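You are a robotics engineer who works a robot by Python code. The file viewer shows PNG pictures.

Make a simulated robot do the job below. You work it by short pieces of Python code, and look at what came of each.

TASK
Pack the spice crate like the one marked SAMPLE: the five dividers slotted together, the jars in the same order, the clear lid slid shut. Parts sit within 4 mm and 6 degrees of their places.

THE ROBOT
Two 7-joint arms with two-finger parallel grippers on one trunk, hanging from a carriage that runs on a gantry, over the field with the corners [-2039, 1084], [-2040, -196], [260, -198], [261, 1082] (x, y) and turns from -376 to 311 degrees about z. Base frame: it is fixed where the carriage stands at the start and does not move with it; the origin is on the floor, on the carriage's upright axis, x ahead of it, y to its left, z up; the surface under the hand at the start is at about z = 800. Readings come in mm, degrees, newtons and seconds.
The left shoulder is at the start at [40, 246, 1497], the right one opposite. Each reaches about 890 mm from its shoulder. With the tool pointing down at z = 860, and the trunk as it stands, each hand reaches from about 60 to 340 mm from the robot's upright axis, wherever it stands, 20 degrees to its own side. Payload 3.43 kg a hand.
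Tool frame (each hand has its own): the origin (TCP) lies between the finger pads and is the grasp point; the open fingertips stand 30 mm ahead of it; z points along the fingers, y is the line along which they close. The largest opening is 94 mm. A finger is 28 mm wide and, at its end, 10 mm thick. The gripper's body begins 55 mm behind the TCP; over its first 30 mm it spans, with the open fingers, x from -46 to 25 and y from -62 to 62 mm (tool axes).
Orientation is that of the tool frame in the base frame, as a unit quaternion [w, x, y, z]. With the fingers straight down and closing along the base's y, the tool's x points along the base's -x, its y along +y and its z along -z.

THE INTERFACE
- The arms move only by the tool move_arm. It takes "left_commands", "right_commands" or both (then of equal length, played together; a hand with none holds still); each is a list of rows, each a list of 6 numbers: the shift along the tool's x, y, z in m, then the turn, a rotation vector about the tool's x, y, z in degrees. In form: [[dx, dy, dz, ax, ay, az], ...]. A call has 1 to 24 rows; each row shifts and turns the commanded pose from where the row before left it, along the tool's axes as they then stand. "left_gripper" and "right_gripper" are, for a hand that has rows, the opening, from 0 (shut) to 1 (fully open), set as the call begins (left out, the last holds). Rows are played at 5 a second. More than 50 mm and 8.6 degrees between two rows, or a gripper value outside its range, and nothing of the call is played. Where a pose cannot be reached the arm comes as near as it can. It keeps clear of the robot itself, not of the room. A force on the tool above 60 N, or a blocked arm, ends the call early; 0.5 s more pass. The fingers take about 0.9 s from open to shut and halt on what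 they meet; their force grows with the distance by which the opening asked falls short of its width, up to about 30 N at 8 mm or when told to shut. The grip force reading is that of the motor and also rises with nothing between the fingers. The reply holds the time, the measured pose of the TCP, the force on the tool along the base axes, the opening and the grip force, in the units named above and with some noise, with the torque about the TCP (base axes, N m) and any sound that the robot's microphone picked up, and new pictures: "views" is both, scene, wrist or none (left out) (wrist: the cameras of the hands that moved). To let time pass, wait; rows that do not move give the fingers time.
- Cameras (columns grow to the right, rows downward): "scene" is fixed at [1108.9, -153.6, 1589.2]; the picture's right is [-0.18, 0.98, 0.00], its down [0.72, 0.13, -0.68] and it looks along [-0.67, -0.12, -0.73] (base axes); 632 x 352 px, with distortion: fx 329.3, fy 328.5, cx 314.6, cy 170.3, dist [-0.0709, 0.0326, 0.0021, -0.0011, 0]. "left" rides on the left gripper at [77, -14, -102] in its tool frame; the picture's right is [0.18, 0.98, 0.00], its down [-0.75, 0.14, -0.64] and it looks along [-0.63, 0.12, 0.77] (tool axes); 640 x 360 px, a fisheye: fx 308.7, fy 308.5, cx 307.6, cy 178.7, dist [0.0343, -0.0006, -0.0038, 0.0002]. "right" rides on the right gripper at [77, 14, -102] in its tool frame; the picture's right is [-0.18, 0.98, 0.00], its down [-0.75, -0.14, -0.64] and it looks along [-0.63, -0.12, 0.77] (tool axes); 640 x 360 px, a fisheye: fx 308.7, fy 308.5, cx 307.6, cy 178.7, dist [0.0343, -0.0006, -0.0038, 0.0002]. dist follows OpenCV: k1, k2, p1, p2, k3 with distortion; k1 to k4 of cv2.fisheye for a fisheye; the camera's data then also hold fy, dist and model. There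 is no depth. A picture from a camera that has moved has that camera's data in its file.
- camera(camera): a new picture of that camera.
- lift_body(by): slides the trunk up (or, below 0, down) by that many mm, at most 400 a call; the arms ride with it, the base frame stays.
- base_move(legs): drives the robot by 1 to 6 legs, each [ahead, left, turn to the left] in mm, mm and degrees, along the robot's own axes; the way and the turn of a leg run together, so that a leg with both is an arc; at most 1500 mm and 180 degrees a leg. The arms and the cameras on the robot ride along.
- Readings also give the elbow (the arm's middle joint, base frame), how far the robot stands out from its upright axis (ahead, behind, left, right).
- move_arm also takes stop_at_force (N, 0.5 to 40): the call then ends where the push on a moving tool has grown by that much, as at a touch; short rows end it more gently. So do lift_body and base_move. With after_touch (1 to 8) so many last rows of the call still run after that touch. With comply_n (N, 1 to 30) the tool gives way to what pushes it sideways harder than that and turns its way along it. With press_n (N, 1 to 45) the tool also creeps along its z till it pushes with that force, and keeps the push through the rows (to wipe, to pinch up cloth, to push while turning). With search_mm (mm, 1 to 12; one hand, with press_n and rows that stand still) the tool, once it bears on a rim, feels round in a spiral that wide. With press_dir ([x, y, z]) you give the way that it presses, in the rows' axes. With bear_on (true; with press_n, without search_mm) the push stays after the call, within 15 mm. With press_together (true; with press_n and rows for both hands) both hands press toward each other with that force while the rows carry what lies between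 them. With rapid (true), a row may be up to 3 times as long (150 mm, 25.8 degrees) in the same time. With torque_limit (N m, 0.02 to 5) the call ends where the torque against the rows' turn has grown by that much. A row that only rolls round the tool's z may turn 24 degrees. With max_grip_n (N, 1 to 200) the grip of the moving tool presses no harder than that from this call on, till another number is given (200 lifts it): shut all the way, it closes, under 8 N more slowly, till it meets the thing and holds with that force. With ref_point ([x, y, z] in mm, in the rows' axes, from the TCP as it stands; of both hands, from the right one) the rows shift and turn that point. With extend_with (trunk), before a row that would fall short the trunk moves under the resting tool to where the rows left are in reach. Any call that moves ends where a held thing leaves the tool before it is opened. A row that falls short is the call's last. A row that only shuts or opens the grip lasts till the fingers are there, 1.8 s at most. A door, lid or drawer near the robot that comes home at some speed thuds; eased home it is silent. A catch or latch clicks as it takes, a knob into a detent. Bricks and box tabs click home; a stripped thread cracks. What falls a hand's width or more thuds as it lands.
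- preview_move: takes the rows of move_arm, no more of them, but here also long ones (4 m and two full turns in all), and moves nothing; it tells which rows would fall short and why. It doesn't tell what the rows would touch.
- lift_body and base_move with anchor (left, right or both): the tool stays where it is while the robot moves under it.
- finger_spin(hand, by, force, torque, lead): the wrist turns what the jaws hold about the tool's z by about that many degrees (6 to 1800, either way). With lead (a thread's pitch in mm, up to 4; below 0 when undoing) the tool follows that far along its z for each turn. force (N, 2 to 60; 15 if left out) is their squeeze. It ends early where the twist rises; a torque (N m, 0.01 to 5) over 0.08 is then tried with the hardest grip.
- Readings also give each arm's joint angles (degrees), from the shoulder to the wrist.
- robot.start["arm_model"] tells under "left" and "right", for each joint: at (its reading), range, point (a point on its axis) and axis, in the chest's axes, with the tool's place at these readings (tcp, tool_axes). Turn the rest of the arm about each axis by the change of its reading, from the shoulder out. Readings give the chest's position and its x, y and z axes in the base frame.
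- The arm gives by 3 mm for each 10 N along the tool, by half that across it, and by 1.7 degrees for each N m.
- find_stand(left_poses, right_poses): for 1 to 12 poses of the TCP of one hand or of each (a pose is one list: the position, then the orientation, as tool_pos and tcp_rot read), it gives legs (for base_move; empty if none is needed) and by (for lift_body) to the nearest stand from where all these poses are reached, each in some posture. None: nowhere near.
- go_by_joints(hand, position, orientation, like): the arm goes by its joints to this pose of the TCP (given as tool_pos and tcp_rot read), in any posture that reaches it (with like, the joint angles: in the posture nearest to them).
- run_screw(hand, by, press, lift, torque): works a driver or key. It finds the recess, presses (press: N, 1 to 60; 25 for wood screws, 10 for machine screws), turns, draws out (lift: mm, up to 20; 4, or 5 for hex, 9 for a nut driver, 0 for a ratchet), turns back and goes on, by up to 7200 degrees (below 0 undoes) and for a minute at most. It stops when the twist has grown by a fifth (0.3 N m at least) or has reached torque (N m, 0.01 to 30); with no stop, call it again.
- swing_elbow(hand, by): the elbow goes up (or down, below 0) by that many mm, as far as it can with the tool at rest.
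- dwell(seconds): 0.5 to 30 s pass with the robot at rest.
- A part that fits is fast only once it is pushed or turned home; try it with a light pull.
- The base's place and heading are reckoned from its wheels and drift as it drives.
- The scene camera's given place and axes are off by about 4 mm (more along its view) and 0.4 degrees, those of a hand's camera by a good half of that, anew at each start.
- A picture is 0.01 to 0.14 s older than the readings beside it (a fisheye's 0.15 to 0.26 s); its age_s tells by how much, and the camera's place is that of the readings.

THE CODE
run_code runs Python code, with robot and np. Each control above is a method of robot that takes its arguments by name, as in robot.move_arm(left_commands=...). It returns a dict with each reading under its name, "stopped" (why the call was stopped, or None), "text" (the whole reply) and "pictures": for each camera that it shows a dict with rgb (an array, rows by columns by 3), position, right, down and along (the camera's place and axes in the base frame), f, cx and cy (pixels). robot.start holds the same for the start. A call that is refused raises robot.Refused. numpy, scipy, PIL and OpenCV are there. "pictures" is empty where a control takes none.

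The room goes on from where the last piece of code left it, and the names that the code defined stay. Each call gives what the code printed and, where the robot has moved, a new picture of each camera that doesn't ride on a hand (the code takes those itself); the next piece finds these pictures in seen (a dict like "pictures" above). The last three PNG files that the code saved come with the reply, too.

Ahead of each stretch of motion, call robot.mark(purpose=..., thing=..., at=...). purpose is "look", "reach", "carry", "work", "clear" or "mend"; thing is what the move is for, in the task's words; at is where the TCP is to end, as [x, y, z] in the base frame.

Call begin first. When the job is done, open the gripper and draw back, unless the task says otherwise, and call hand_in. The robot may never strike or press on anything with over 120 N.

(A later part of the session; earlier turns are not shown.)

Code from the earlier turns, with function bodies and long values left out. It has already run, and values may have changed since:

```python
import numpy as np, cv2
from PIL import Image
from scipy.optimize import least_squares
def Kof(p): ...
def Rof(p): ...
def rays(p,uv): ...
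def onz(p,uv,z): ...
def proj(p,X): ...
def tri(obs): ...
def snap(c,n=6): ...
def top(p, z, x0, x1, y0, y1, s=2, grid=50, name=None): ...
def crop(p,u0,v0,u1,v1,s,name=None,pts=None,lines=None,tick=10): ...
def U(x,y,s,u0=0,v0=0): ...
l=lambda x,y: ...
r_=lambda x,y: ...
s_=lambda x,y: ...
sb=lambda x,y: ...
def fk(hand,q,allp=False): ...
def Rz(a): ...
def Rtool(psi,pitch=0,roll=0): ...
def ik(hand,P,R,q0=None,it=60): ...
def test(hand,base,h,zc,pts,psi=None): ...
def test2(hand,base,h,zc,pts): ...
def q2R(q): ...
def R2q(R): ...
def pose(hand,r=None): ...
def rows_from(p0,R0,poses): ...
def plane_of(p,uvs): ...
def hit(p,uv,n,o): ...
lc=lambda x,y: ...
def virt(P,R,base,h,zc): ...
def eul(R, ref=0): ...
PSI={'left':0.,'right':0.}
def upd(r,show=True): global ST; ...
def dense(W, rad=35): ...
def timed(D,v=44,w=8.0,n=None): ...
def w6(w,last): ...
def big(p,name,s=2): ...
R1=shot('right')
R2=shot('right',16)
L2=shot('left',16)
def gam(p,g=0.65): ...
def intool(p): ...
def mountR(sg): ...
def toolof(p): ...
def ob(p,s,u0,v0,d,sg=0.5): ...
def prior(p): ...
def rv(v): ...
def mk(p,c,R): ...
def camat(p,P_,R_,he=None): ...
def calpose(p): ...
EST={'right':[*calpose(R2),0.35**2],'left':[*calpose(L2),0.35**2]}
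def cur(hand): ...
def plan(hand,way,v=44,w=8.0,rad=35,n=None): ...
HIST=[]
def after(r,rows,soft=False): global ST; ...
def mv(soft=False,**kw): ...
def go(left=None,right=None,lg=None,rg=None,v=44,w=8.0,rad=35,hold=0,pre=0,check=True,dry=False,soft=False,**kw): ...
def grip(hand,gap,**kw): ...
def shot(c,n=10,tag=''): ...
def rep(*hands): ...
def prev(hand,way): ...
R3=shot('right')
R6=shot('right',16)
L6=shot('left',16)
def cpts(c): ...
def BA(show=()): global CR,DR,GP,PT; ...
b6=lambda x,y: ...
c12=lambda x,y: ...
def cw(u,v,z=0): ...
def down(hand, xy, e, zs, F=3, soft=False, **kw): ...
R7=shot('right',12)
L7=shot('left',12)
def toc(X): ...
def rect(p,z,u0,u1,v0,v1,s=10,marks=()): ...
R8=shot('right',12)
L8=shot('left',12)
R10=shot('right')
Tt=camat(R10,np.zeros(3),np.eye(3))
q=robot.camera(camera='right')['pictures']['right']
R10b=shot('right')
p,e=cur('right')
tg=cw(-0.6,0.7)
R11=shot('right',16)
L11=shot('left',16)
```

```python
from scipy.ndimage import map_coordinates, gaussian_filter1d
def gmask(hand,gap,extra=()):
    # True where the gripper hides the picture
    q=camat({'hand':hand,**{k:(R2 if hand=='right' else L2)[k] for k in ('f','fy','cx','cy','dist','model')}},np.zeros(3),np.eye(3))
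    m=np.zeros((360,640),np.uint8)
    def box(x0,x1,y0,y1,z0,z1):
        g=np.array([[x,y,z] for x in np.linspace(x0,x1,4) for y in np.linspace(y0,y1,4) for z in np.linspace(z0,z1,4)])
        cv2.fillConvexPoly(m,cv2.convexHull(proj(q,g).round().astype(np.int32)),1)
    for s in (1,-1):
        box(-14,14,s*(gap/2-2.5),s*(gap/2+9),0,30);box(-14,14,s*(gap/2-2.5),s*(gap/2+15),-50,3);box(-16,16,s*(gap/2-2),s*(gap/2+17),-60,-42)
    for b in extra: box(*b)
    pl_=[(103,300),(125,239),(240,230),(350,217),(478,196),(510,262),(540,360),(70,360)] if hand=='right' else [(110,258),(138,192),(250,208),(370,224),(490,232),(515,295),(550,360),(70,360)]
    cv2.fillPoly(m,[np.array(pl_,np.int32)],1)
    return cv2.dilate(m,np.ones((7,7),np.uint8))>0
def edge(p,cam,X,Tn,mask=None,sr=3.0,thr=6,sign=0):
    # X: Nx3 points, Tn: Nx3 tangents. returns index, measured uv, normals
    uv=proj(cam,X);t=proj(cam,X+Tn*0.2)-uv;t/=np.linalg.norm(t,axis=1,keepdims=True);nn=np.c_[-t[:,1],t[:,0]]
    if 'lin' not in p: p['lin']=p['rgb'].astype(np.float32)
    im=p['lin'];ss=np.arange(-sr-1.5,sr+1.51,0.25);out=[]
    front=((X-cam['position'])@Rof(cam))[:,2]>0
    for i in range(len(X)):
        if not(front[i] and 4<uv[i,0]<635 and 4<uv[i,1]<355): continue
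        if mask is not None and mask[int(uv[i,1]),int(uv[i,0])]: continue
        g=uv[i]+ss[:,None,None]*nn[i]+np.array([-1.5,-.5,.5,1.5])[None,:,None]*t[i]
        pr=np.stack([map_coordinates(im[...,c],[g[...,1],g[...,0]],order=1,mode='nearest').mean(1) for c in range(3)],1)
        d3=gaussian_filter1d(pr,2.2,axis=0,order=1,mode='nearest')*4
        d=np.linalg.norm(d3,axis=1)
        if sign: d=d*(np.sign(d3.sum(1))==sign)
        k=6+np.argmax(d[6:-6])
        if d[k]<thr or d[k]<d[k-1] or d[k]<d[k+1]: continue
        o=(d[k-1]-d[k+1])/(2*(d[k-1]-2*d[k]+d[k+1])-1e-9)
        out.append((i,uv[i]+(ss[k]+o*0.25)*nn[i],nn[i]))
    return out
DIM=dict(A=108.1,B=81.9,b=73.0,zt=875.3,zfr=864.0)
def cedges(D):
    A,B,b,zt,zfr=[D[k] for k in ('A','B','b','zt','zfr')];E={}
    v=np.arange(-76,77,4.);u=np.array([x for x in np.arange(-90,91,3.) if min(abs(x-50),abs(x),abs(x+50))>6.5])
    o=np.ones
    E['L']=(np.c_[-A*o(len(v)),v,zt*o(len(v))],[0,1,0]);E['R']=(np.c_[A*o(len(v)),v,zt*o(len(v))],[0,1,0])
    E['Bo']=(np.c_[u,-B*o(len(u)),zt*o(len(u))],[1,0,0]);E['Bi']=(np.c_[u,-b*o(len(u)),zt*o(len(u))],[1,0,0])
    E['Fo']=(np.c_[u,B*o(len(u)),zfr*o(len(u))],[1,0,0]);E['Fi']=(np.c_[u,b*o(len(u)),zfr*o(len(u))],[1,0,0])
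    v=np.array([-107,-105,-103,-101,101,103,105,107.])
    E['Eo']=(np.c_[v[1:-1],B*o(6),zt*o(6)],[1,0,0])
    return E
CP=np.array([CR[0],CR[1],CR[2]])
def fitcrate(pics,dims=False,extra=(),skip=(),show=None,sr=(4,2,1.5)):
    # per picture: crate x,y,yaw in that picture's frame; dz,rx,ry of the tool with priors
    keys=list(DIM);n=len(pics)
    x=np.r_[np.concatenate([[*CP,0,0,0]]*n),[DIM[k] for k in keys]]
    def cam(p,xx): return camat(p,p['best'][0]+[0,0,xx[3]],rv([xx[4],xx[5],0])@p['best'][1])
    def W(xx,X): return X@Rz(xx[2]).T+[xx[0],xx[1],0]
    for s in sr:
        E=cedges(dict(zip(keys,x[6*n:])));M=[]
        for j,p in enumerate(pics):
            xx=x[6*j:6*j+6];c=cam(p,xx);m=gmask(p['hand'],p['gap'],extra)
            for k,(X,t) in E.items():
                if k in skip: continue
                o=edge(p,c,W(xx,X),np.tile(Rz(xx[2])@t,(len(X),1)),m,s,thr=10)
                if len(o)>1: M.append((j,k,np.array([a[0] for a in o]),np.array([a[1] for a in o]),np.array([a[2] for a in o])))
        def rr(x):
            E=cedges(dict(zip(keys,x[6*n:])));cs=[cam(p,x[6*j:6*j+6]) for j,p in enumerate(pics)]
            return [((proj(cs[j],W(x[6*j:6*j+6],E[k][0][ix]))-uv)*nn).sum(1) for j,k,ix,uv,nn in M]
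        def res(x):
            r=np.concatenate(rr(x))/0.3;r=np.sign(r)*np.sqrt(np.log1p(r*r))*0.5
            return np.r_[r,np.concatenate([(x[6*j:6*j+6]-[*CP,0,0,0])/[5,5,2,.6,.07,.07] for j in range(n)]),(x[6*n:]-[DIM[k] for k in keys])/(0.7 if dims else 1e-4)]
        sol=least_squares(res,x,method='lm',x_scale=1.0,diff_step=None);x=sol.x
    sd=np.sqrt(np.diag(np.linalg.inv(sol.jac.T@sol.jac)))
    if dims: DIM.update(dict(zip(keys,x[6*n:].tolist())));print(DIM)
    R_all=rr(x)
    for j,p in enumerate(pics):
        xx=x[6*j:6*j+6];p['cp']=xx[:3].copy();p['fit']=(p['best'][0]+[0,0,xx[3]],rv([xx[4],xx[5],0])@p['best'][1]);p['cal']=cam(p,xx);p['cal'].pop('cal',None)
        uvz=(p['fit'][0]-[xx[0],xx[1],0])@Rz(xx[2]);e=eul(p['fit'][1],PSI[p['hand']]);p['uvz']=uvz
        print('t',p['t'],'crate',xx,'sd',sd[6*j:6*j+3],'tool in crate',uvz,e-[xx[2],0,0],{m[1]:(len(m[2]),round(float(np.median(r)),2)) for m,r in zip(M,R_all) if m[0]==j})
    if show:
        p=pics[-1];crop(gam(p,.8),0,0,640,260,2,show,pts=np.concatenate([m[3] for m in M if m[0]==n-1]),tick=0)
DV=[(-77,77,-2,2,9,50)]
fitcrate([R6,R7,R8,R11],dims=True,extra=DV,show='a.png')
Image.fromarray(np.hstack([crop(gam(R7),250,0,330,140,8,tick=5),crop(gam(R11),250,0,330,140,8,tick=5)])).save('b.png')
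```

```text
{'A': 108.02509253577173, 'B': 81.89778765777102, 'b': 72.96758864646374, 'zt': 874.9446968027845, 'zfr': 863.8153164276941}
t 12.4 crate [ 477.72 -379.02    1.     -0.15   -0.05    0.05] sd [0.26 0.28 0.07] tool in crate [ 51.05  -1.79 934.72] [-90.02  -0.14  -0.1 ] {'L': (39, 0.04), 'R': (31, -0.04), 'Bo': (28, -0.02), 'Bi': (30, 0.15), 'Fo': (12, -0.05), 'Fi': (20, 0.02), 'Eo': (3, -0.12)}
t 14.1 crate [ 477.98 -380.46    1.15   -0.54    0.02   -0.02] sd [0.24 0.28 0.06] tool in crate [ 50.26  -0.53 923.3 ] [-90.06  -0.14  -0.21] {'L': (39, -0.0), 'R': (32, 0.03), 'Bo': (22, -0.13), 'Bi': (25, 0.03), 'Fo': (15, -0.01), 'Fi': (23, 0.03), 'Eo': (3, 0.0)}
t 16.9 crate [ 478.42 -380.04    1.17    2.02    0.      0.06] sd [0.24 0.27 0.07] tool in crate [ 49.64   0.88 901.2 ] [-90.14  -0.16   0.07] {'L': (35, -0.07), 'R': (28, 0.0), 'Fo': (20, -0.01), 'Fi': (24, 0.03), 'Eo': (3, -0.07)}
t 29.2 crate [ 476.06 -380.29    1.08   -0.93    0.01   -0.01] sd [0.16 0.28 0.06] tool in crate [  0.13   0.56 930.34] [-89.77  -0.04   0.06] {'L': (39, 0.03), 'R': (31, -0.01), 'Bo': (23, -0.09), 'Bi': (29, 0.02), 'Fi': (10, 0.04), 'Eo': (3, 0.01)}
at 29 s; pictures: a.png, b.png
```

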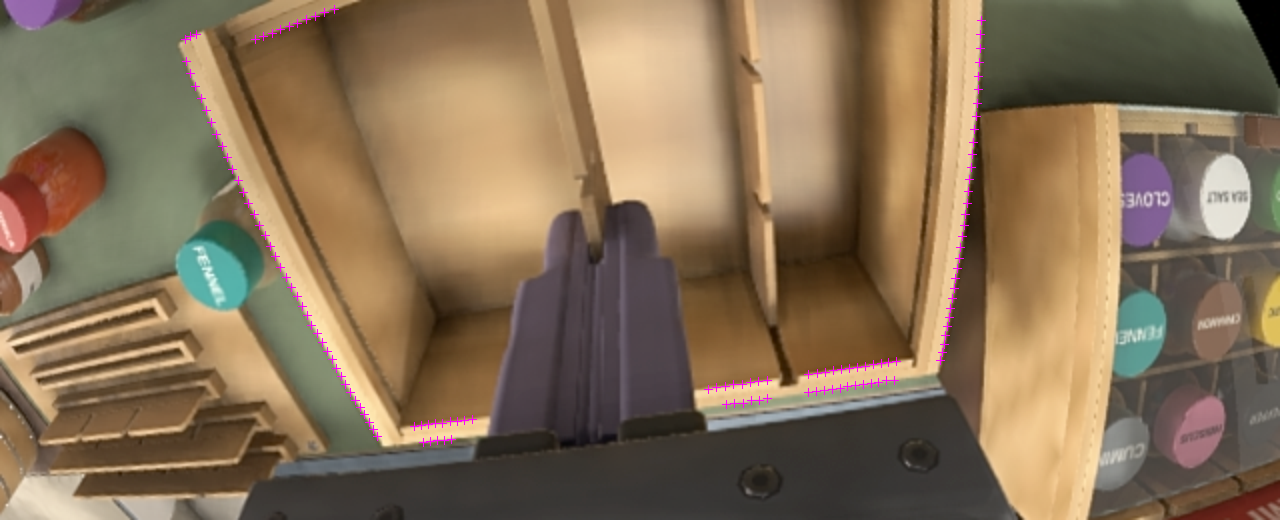

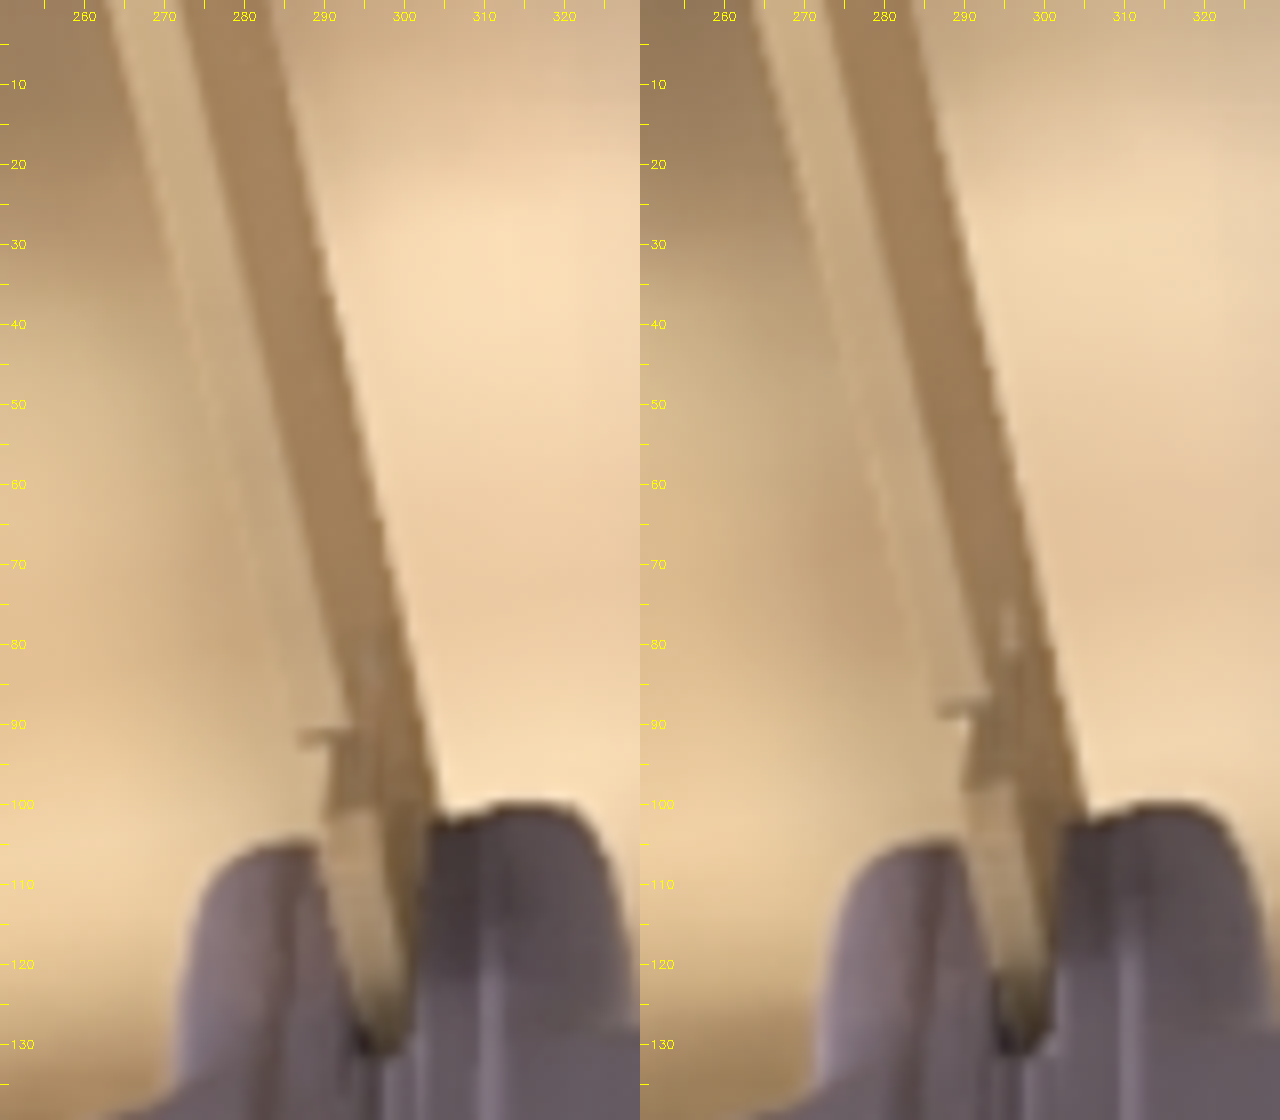

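```python
Image.fromarray(np.hstack([crop(gam(L7,.9),290,110,335,200,12,tick=5),crop(gam(L11,.9),238,100,283,190,12,tick=5)])).save('b.png')
for L in (L6,L7,L8,L11): L['best']=calpose(L6)
CP=np.array([477.5,-380.3,1.1])
def fitleft(L,show=None):
    # crate pose as the left camera sees it
    fitcrate([L],skip=('Fo','Fi','Eo'),show=show,sr=(2,1.5))
q=L6['cal'];print(q['position'])
def shift(a,b,box):
    u0,v0,u1,v1=box
    A=cv2.cvtColor(a['rgb'],cv2.COLOR_RGB2GRAY).astype(np.float32);B=cv2.cvtColor(b['rgb'],cv2.COLOR_RGB2GRAY).astype(np.float32)
    hp=lambda I:cv2.GaussianBlur(I,(0,0),0.9)-cv2.GaussianBlur(I,(0,0),3)
    A=hp(A);B=hp(B);T=A[v0:v1,u0:u1]
    w=np.array([[1,0,u0],[0,1,v0]],np.float32)
    cc,w=cv2.findTransformECC(T,B,w,cv2.MOTION_TRANSLATION,(3,100,1e-6),None,1)
    return (w[:,2]-[u0,v0]).round(2),round(cc,2)
for nm,box in dict(logo=(310,62,348,96),cl=(146,80,180,104),cr=(372,108,394,136),cumin=(150,15,190,50),lid=(500,0,540,40),red=(35,70,70,100)).items():
    print(nm,shift(L6,L7,box),shift(L6,L8,box),shift(L6,L11,box))
```

```text
[ 487.37  -88.48 1037.58]
logo (array([-0.11, -0.09]), 1.0) (array([-0.22, -0.14]), 1.0) (array([-0.75, -0.18]), 1.0)
cl (array([-0.18,  0.01]), 0.97) (array([-0.18, -0.23]), 0.97) (array([-0.66, -0.13]), 0.96)
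cr (array([ 0.2 , -0.12]), 0.95) (array([ 0.06, -0.33]), 0.9) (array([-0.43, -0.4 ]), 0.91)
cumin (array([-0.18, -0.13]), 0.99) (array([-0.14, -0.19]), 0.98) (array([-0.24, -0.2 ]), 0.99)
lid (array([ 0.05, -0.07]), 1.0) (array([-0.03, -0.13]), 0.99) (array([-0.1 , -0.21]), 0.99)
red (array([-0.08, -0.08]), 0.99) (array([-0.08, -0.1 ]), 0.99) (array([-0.16, -0.17]), 0.98)
at 29 s; pictures: b.png
```

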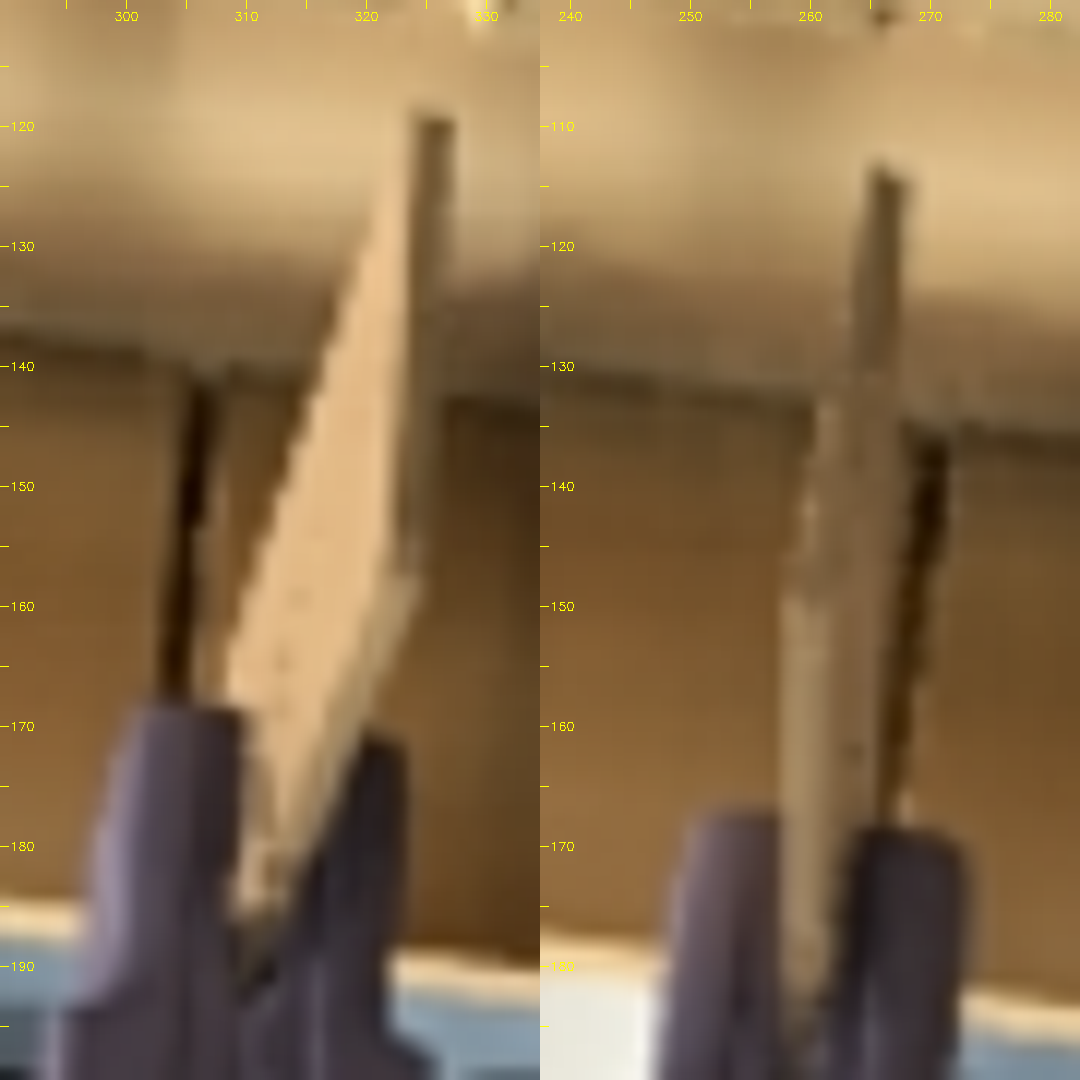

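```python
def toolin(p,cp):
    # tool pose when the crate stands at cp
    return Rz(cp[2])@p['uvz']+[cp[0],cp[1],0],Rz(cp[2]-p['cp'][2])@p['fit'][1]
def inleft(Rp,cp,uv,xt,cam=None):
    P_,R_=toolin(Rp,cp);X=hit(cam or L6['cal'],uv,R_[:,0],P_+R_[:,0]*xt);return R_.T@(X-P_)
for Rp,cp,o,pk,sh in ((R7,(478.39,-380.4,1.06),(290,110),[(436,116),(205,704),(370,735)],(.1,.1)),(R11,(477.95,-380.4,1.06),(238,100),[(348,172),(205,813),(365,828)],(.2,.2))):
    uv=[np.array(U(*a,12,*o))+sh for a in pk]
    print(inleft(Rp,cp,uv[0],76.5),inleft(Rp,cp,uv[1],13.6),inleft(Rp,cp,uv[2],13.6))
Tt=camat(R7,np.zeros(3),np.eye(3))
for z in (8,10,12):
    print(z,onz(Tt,[U(325,733,8,250,0),U(353,808,8,250,0),U(180,0,8,250,0)],z).ravel(),onz(Tt,[U(963-640,704,8,250,0),U(990-640,779,8,250,0),U(824-640,0,8,250,0)],z).ravel())
```

```text
[76.5  -0.32 48.12] [13.6  -6.59 30.23] [13.6   7.77 29.51]
[76.5  -0.66 50.68] [13.6  -7.96 29.76] [13.6   5.45 30.33]
8 [29.31  0.32  8.   25.11  0.81  8.   64.75  1.56  8.  ] [30.82  0.55  8.   26.68  1.    8.   64.71  1.73  8.  ]
10 [28.47  0.04 10.   24.2   0.54 10.   64.55  1.31 10.  ] [30.01  0.28 10.   25.79  0.73 10.   64.51  1.47 10.  ]
12 [27.63 -0.23 12.   23.28  0.27 12.   64.35  1.05 12.  ] [29.2   0.   12.   24.9   0.46 12.   64.31  1.22 12.  ]
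at 29 s; pictures: none, as the robot has not moved
```

```python
def aim(p,u,v):
    # base-frame xy and yaw that bring the tool to (u,v) of the crate as fitted in picture p
    cp=p['cp'];return (Rz(cp[2])@[u,v,0]+[cp[0],cp[1],0])[:2],cp[2]
EST['right'][0]=R11['fit'][0].copy();EST['right'][1]=R11['fit'][1].copy()
xy,yaw=aim(R11,0.2,-0.15)
r=down('right',xy,(yaw-90,0,0),[929,927,925.5,924,922.5,920,917,915.3,913.8,912.3,910.8,908]+list(np.arange(904,860,-4.9))+[861,858.5],F=3.5)
rep('right');print(r['right_ft_force'])
R12=shot('right',12);L12=shot('left',12)
crop(gam(L12,.9),140,30,410,240,5,'c.png');big(gam(R12,.8),'r.png')
```

```text
right t 34.2 p [ 476.19 -379.7   858.13] e [-89.01  -0.02   0.11] F [-0.6, -0.3, -0.5] T [0.0, -0.01, -0.03] gap 1.7 30.0 q [28.3, 14.0, -57.0, 62.7, -58.1, -52.8, 147.9] innov [array([-0.13,  1.17, -0.6 ])]
[-0.6, -0.3, -0.5]
at 34 s; pictures: scene, c.png, r.png
```

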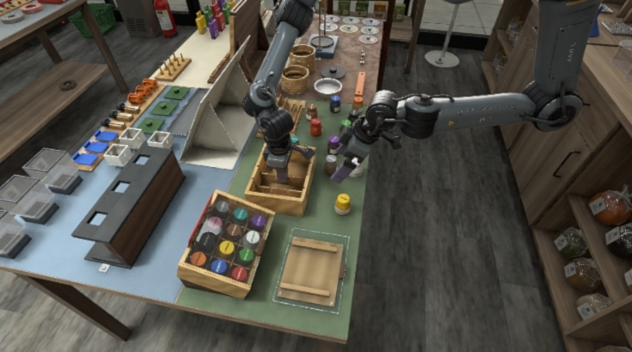

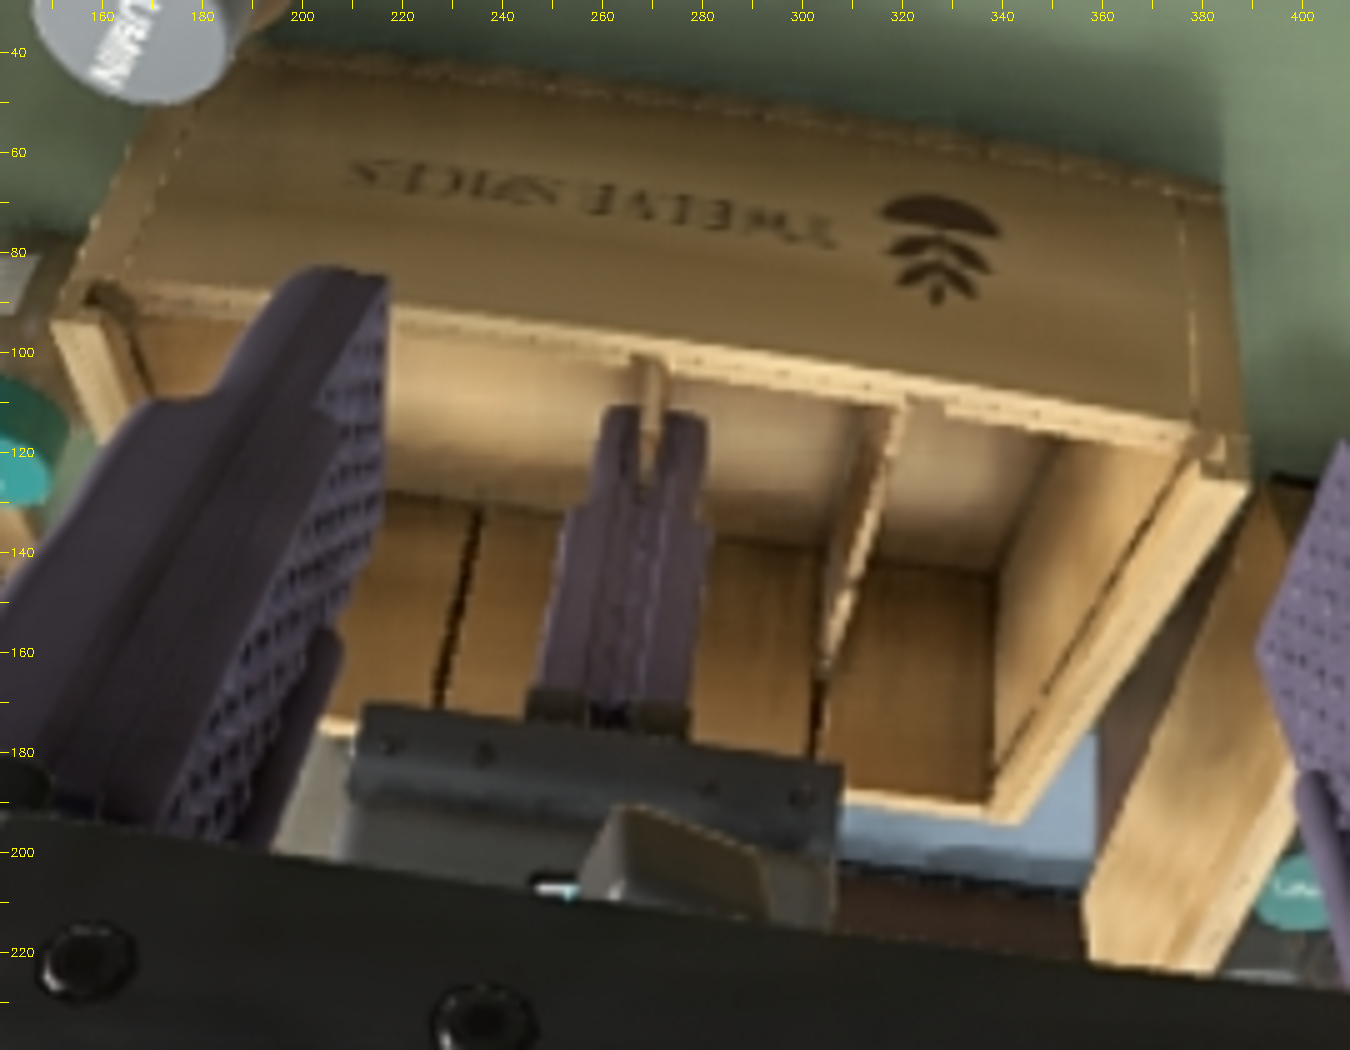

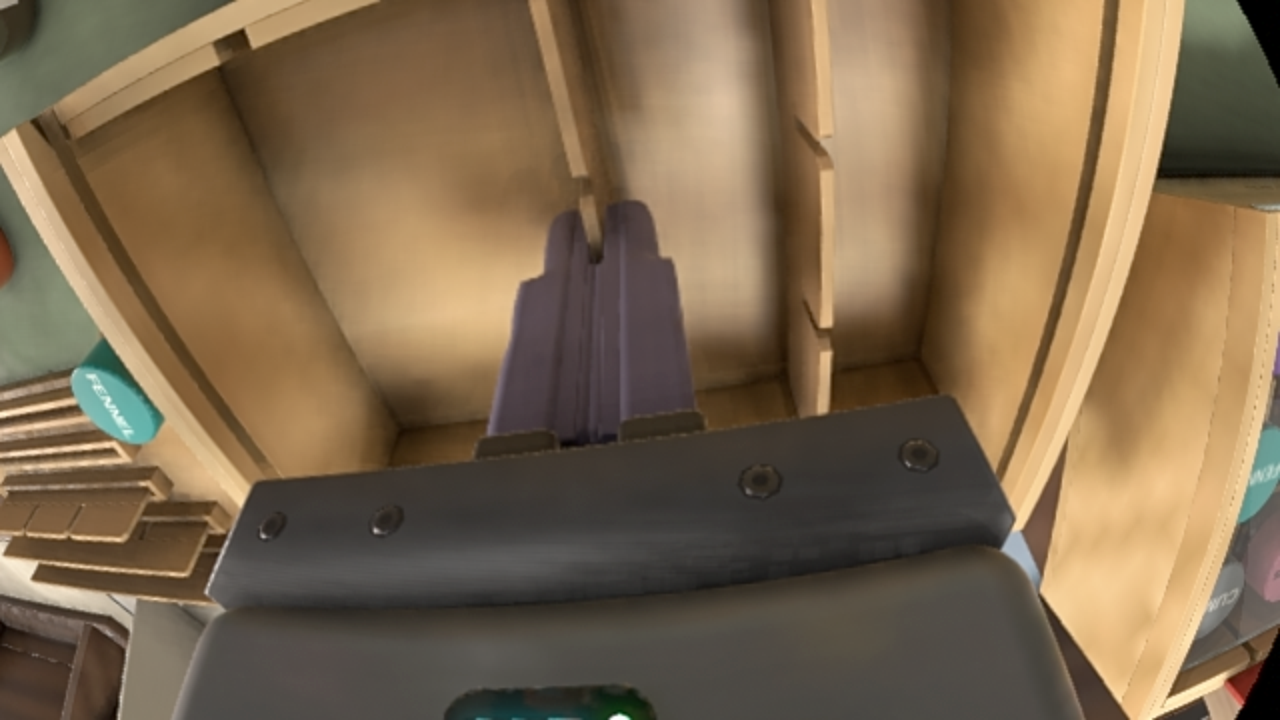

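```python
p,e=cur('right')
r=down('right',p,e,[856.5,855,853.5,852,850.5],F=4)
rep('right')
robot.mark(purpose='clear',thing='second short divider',at=[p[0],p[1],925])
grip('right',19)
p,e=cur('right')
robot.mark(purpose='reach',thing='third short divider',at=[155.3,-468.5,855.3])
go(right=[(p[0],p[1],930,e[0]),(155.3,-468.5,925,0),(155.3,-468.5,855.3,0)],rad=[22,30],hold=3)
rep('right')
R13=shot('right')
Tt=camat(R13,np.zeros(3),np.eye(3))
crop(gam(R13),220,0,380,230,6,'a.png',pts=proj(Tt,[[28.5,0,10],[21.7,0,10],[60,0,10],[-21.7,0,10],[-28.5,0,10]]))
big(gam(R13,.7),'r.png')
```

```text
STOPPED: stopped in row 3 (right hand): the force on the tool changed by as much as was asked; the commanded pose now lies on the row's line, as far along as the tool got
right t 35.2 p [ 477.14 -380.37  856.11] e [-89.06  -0.03   0.15] F [0.7, -0.3, 1.0] T [-0.01, 0.0, -0.01] gap 1.7 29.9 q [28.2, 14.0, -57.1, 62.5, -57.8, -52.8, 147.6] innov [array([ 0.95, -0.67,  5.61])]
right t 39.9 p [ 157.16 -467.46  855.11] e [-0.11  0.02 -0.04] F [1.1, 0.6, 1.2] T [0.0, -0.01, 0.05] gap 19.0 0.1 q [10.2, 61.3, -64.0, 94.0, -39.1, -31.3, 53.4] innov [array([ 1.98,  1.11, -0.21])]
at 40 s; pictures: scene, a.png, r.png
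```

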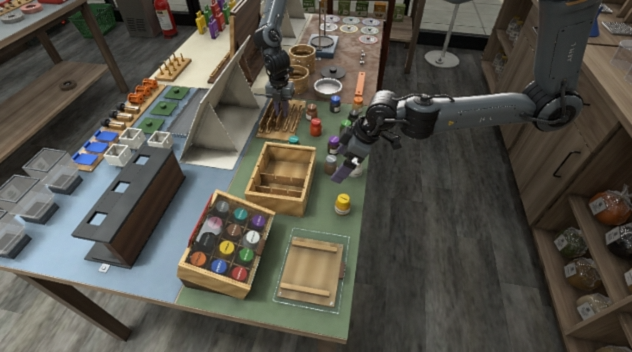

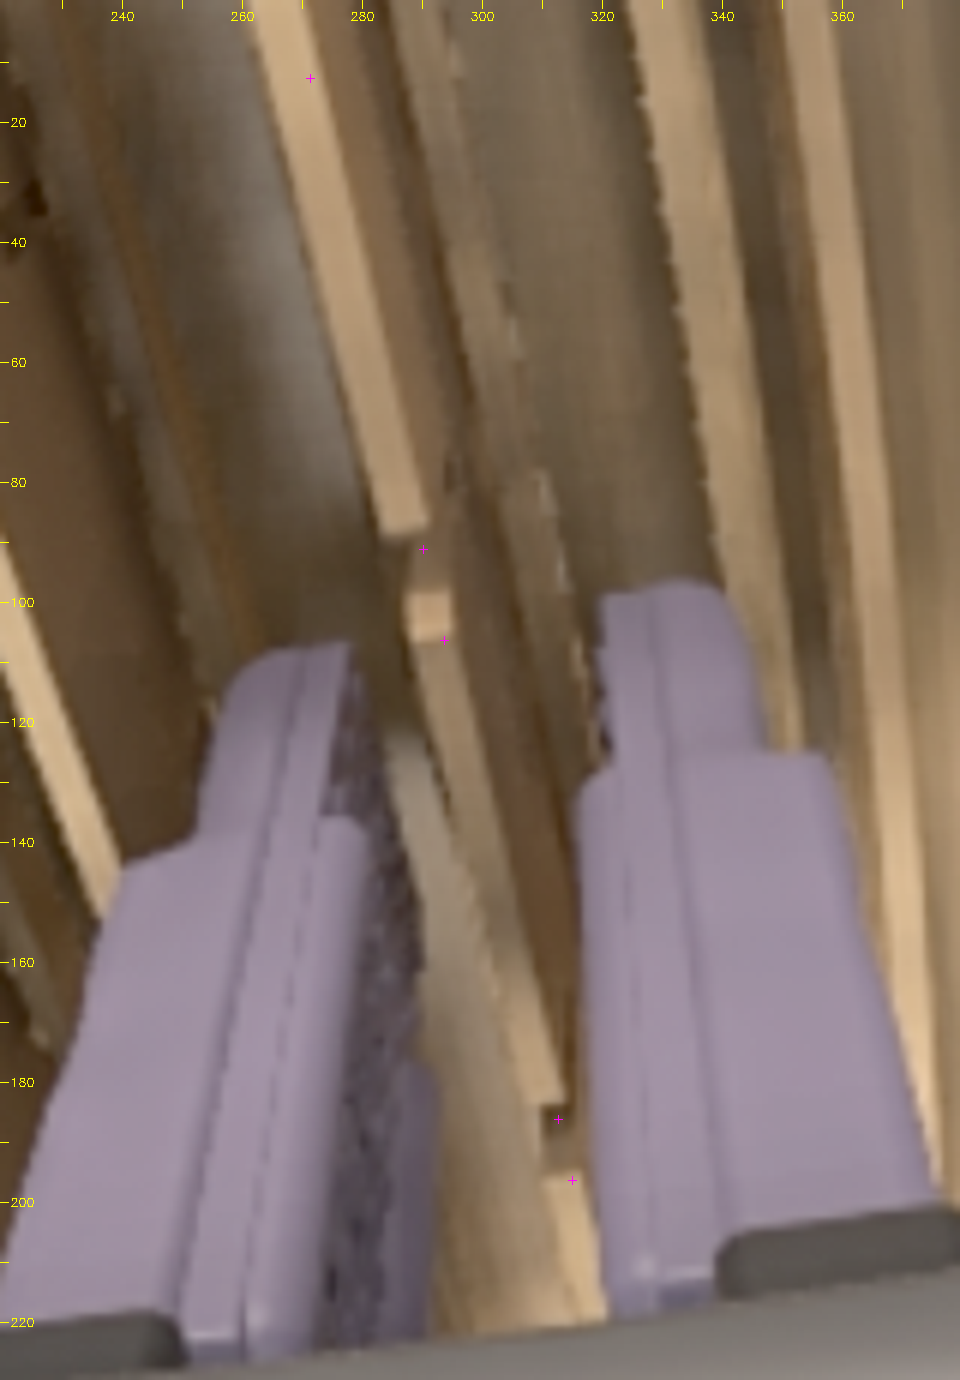

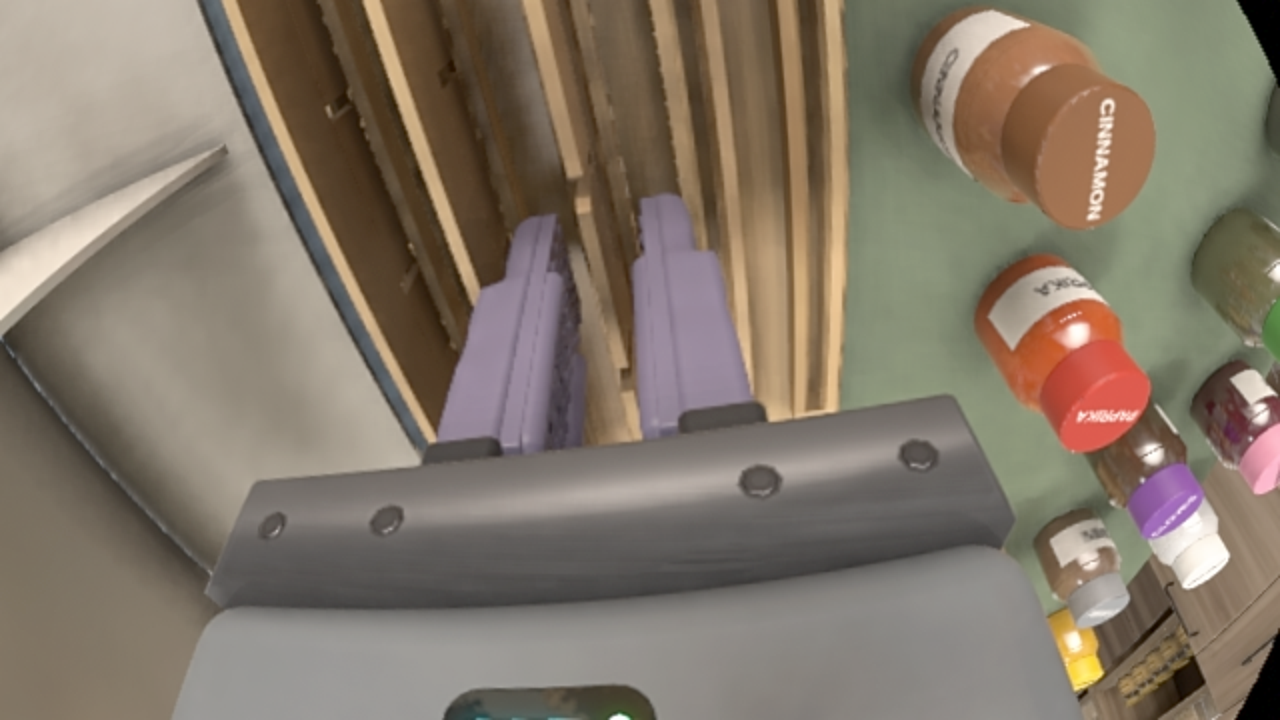

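```python
for z in (8,10,12): print(z,onz(Tt,[U(405,537,6,220,0),U(431,640,6,220,0),U(547,1104,6,220,0)],z).ravel())
grip('right',0);rep('right')
R14=shot('right')
p,e=cur('right')
CP=np.array([477.0,-380.2,1.08])
tg=Rz(CP[2])@[-50,-0.2,0]+[CP[0],CP[1],0]
robot.mark(purpose='carry',thing='third short divider',at=[tg[0],tg[1],855])
go(right=[(p[0],p[1],943,e[0]),(tg[0],tg[1],945,CP[2]-90),(tg[0],tg[1],930,CP[2]-90)],rad=[25,20],hold=3)
rep('right')
R15=shot('right',16);L15=shot('left',16)
fitcrate([R15],extra=DV,show='a.png')
Image.fromarray(np.hstack([crop(gam(q),260,0,320,140,7,tick=5) for q in (R11,R14,R15)])).save('b.png')
crop(gam(L15),140,30,410,240,5,'c.png')
```

```text
8 [ 30.41  -0.65   8.    22.84  -0.59   8.   -18.25  -0.27   8.  ]
10 [ 29.59  -0.95  10.    21.88  -0.88  10.   -19.95  -0.56  10.  ]
12 [ 28.77  -1.25  12.    20.93  -1.18  12.   -21.65  -0.85  12.  ]
right t 40.7 p [ 157.41 -467.43  855.1 ] e [-0.14  0.03 -0.04] F [0.4, 0.1, -0.1] T [0.01, -0.01, -0.01] gap 1.9 29.7 q [10.2, 61.2, -64.0, 94.0, -39.1, -31.4, 53.4] innov [array([ 0.46,  0.06, -0.02])]
right t 44.4 p [ 424.31 -381.02  931.99] e [-88.46   0.04  -0.08] F [0.5, 0.7, -1.0] T [-0.01, 0.0, 0.0] gap 1.9 29.9 q [26.8, 24.3, -54.5, 85.5, -80.0, -53.9, 170.6] innov [array([-2.7 ,  0.32,  1.99])]
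t 44.4 crate [ 476.17 -379.87    1.11   -1.13   -0.01    0.01] sd [0.15 0.2  0.08] tool in crate [-51.87  -0.15 930.86] [-89.57   0.03  -0.07] {'L': (33, 0.01), 'R': (32, -0.03), 'Bo': (30, -0.05), 'Bi': (32, 0.06)}
at 44 s; pictures: scene, a.png, b.png, c.png
```

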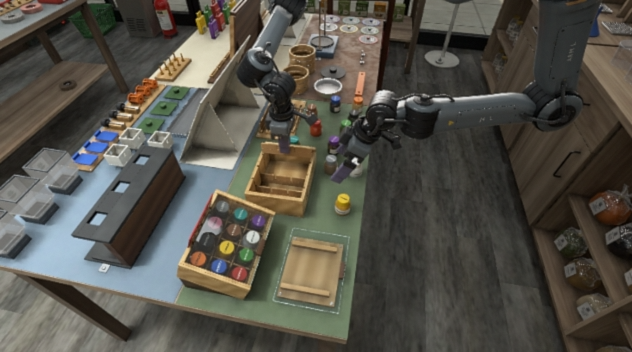

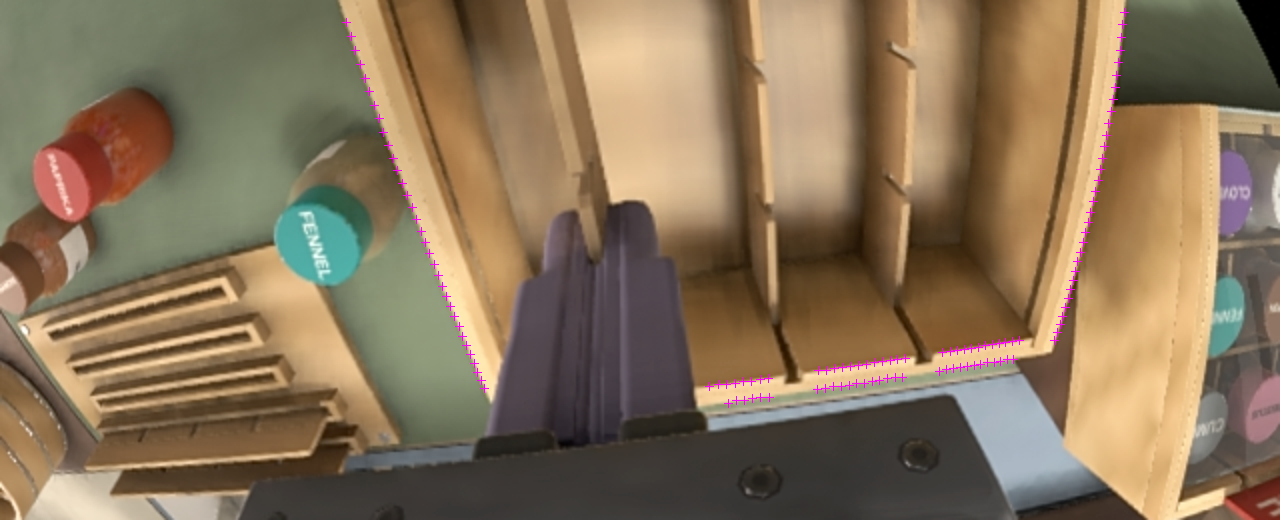

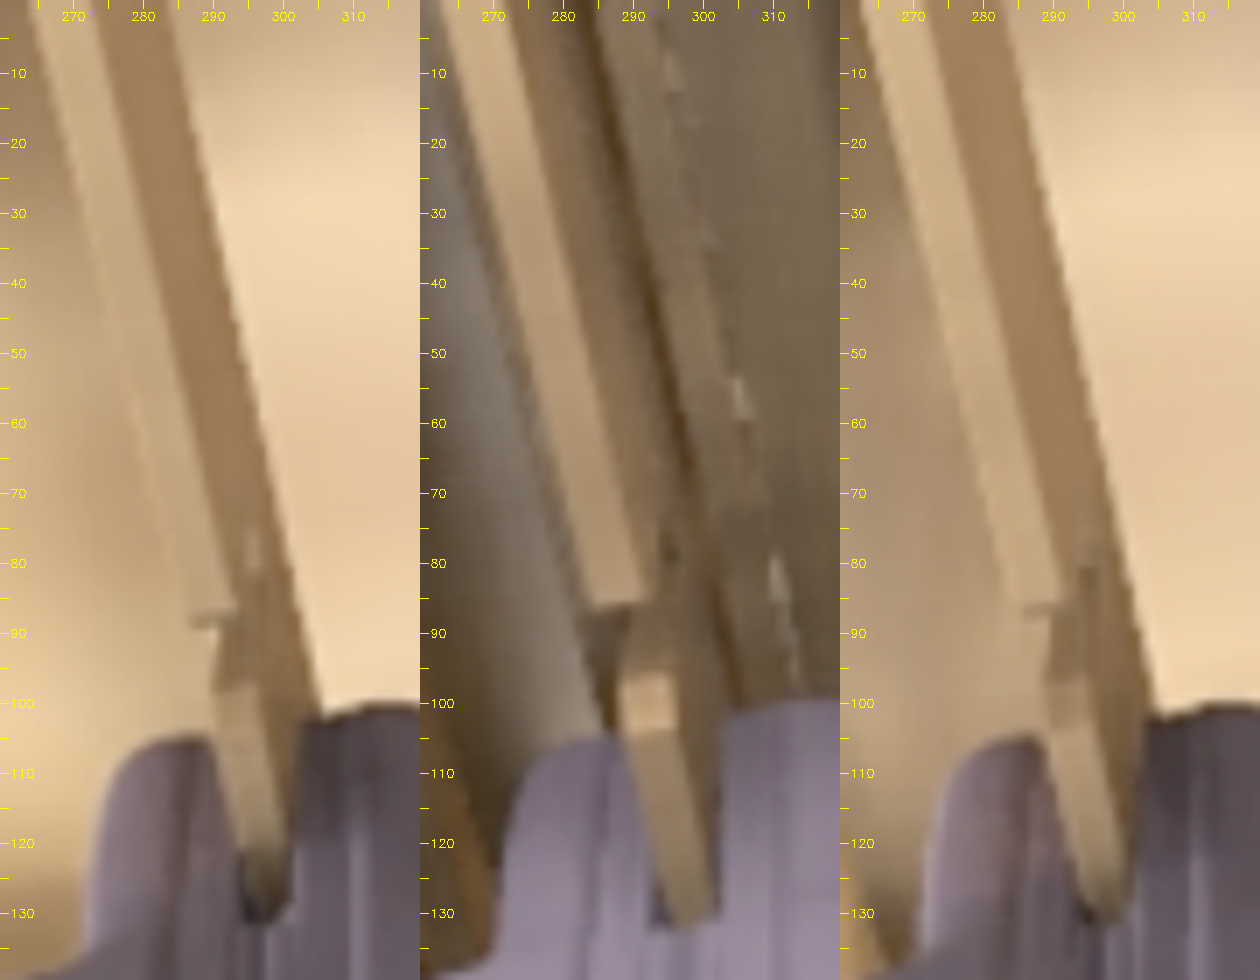

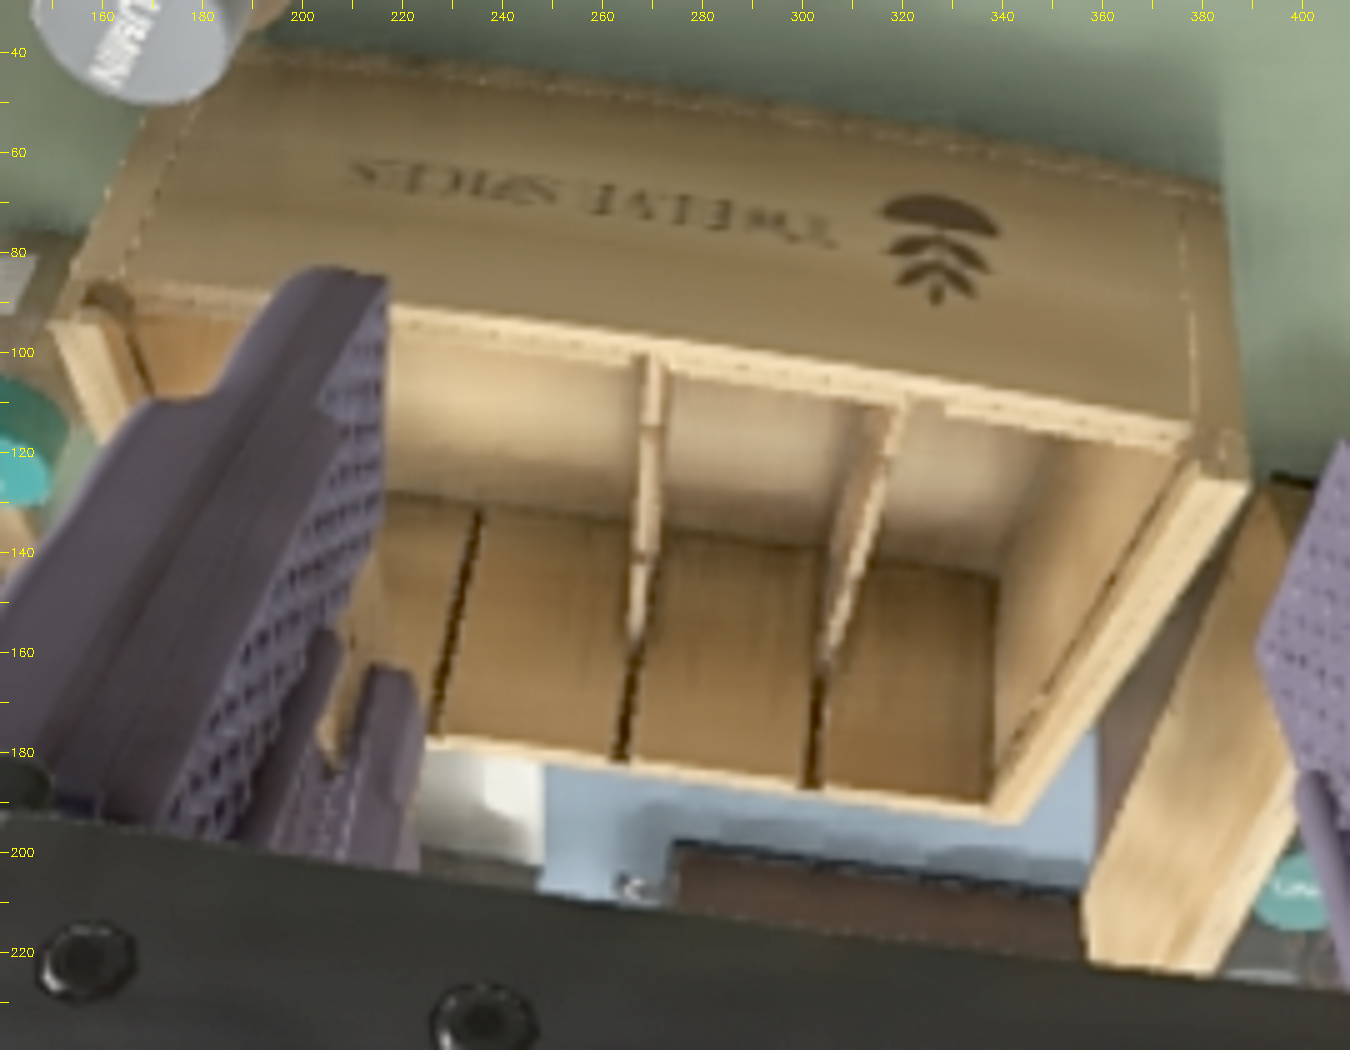

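```python
EST['right'][0]=R15['fit'][0].copy();EST['right'][1]=R15['fit'][1].copy()
xy,yaw=aim(R15,-50,-1.65)
P=[(np.r_[xy,z],Rtool(yaw-90)) for z in (928.5,927.3,927.3,927.3,927.3)]
mv(right_commands=rows_from(*EST['right'][:2],P))
rep('right')
R16=shot('right',16)
fitcrate([R16],extra=DV)
```

```text
right t 45.5 p [ 425.79 -382.77  927.74] e [-88.96  -0.03  -0.07] F [0.3, -0.1, -0.2] T [-0.04, 0.0, 0.0] gap 1.9 30.0 q [26.8, 24.1, -54.6, 84.5, -78.7, -53.9, 169.7] innov [array([-0.76, -0.52,  0.8 ])]
t 45.5 crate [ 476.48 -380.      1.11   -0.96    0.      0.01] sd [0.14 0.19 0.08] tool in crate [-50.74  -1.79 926.79] [-90.07  -0.03  -0.06] {'L': (33, 0.02), 'R': (31, -0.02), 'Bo': (30, -0.03), 'Bi': (32, 0.04)}
at 46 s; pictures: scene
```

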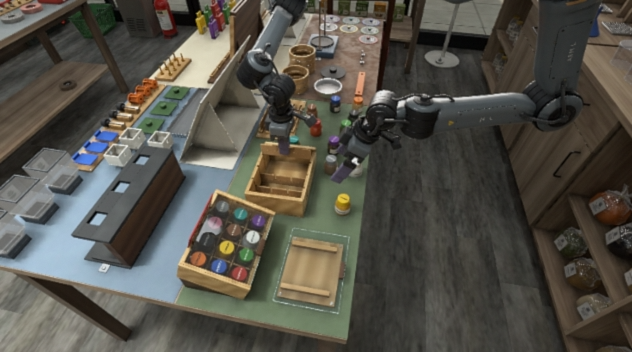

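```python
EST['right'][0]=R16['fit'][0].copy();EST['right'][1]=R16['fit'][1].copy()
xy,yaw=aim(R16,-49.95,-1.7)
r=down('right',xy,(yaw-90.05,0,0),[926,924.5,923,921.3,918,915.3,913.8,912.3,910.8,908]+list(np.arange(903,862,-4.9))+[859.5,857,855,853.3,851.7],F=4)
rep('right')
R17=shot('right',12);L17=shot('left',12)
crop(gam(L17,.9),140,30,410,240,5,'c.png');big(gam(R17,.8),'r.png')
```

```text
STOPPED: stopped in row 24 (right hand): the force on the tool changed by as much as was asked; the commanded pose now lies on the row's line, as far along as the tool got
right t 51.0 p [ 427.74 -382.15  852.98] e [-89.02   0.04  -0.15] F [0.0, -0.1, -0.7] T [0.02, -0.05, 0.01] gap 1.9 30.2 q [25.5, 22.1, -60.5, 72.1, -58.1, -50.3, 152.0] innov [array([1.17, 0.51, 1.28])]
at 51 s; pictures: scene, c.png, r.png
```

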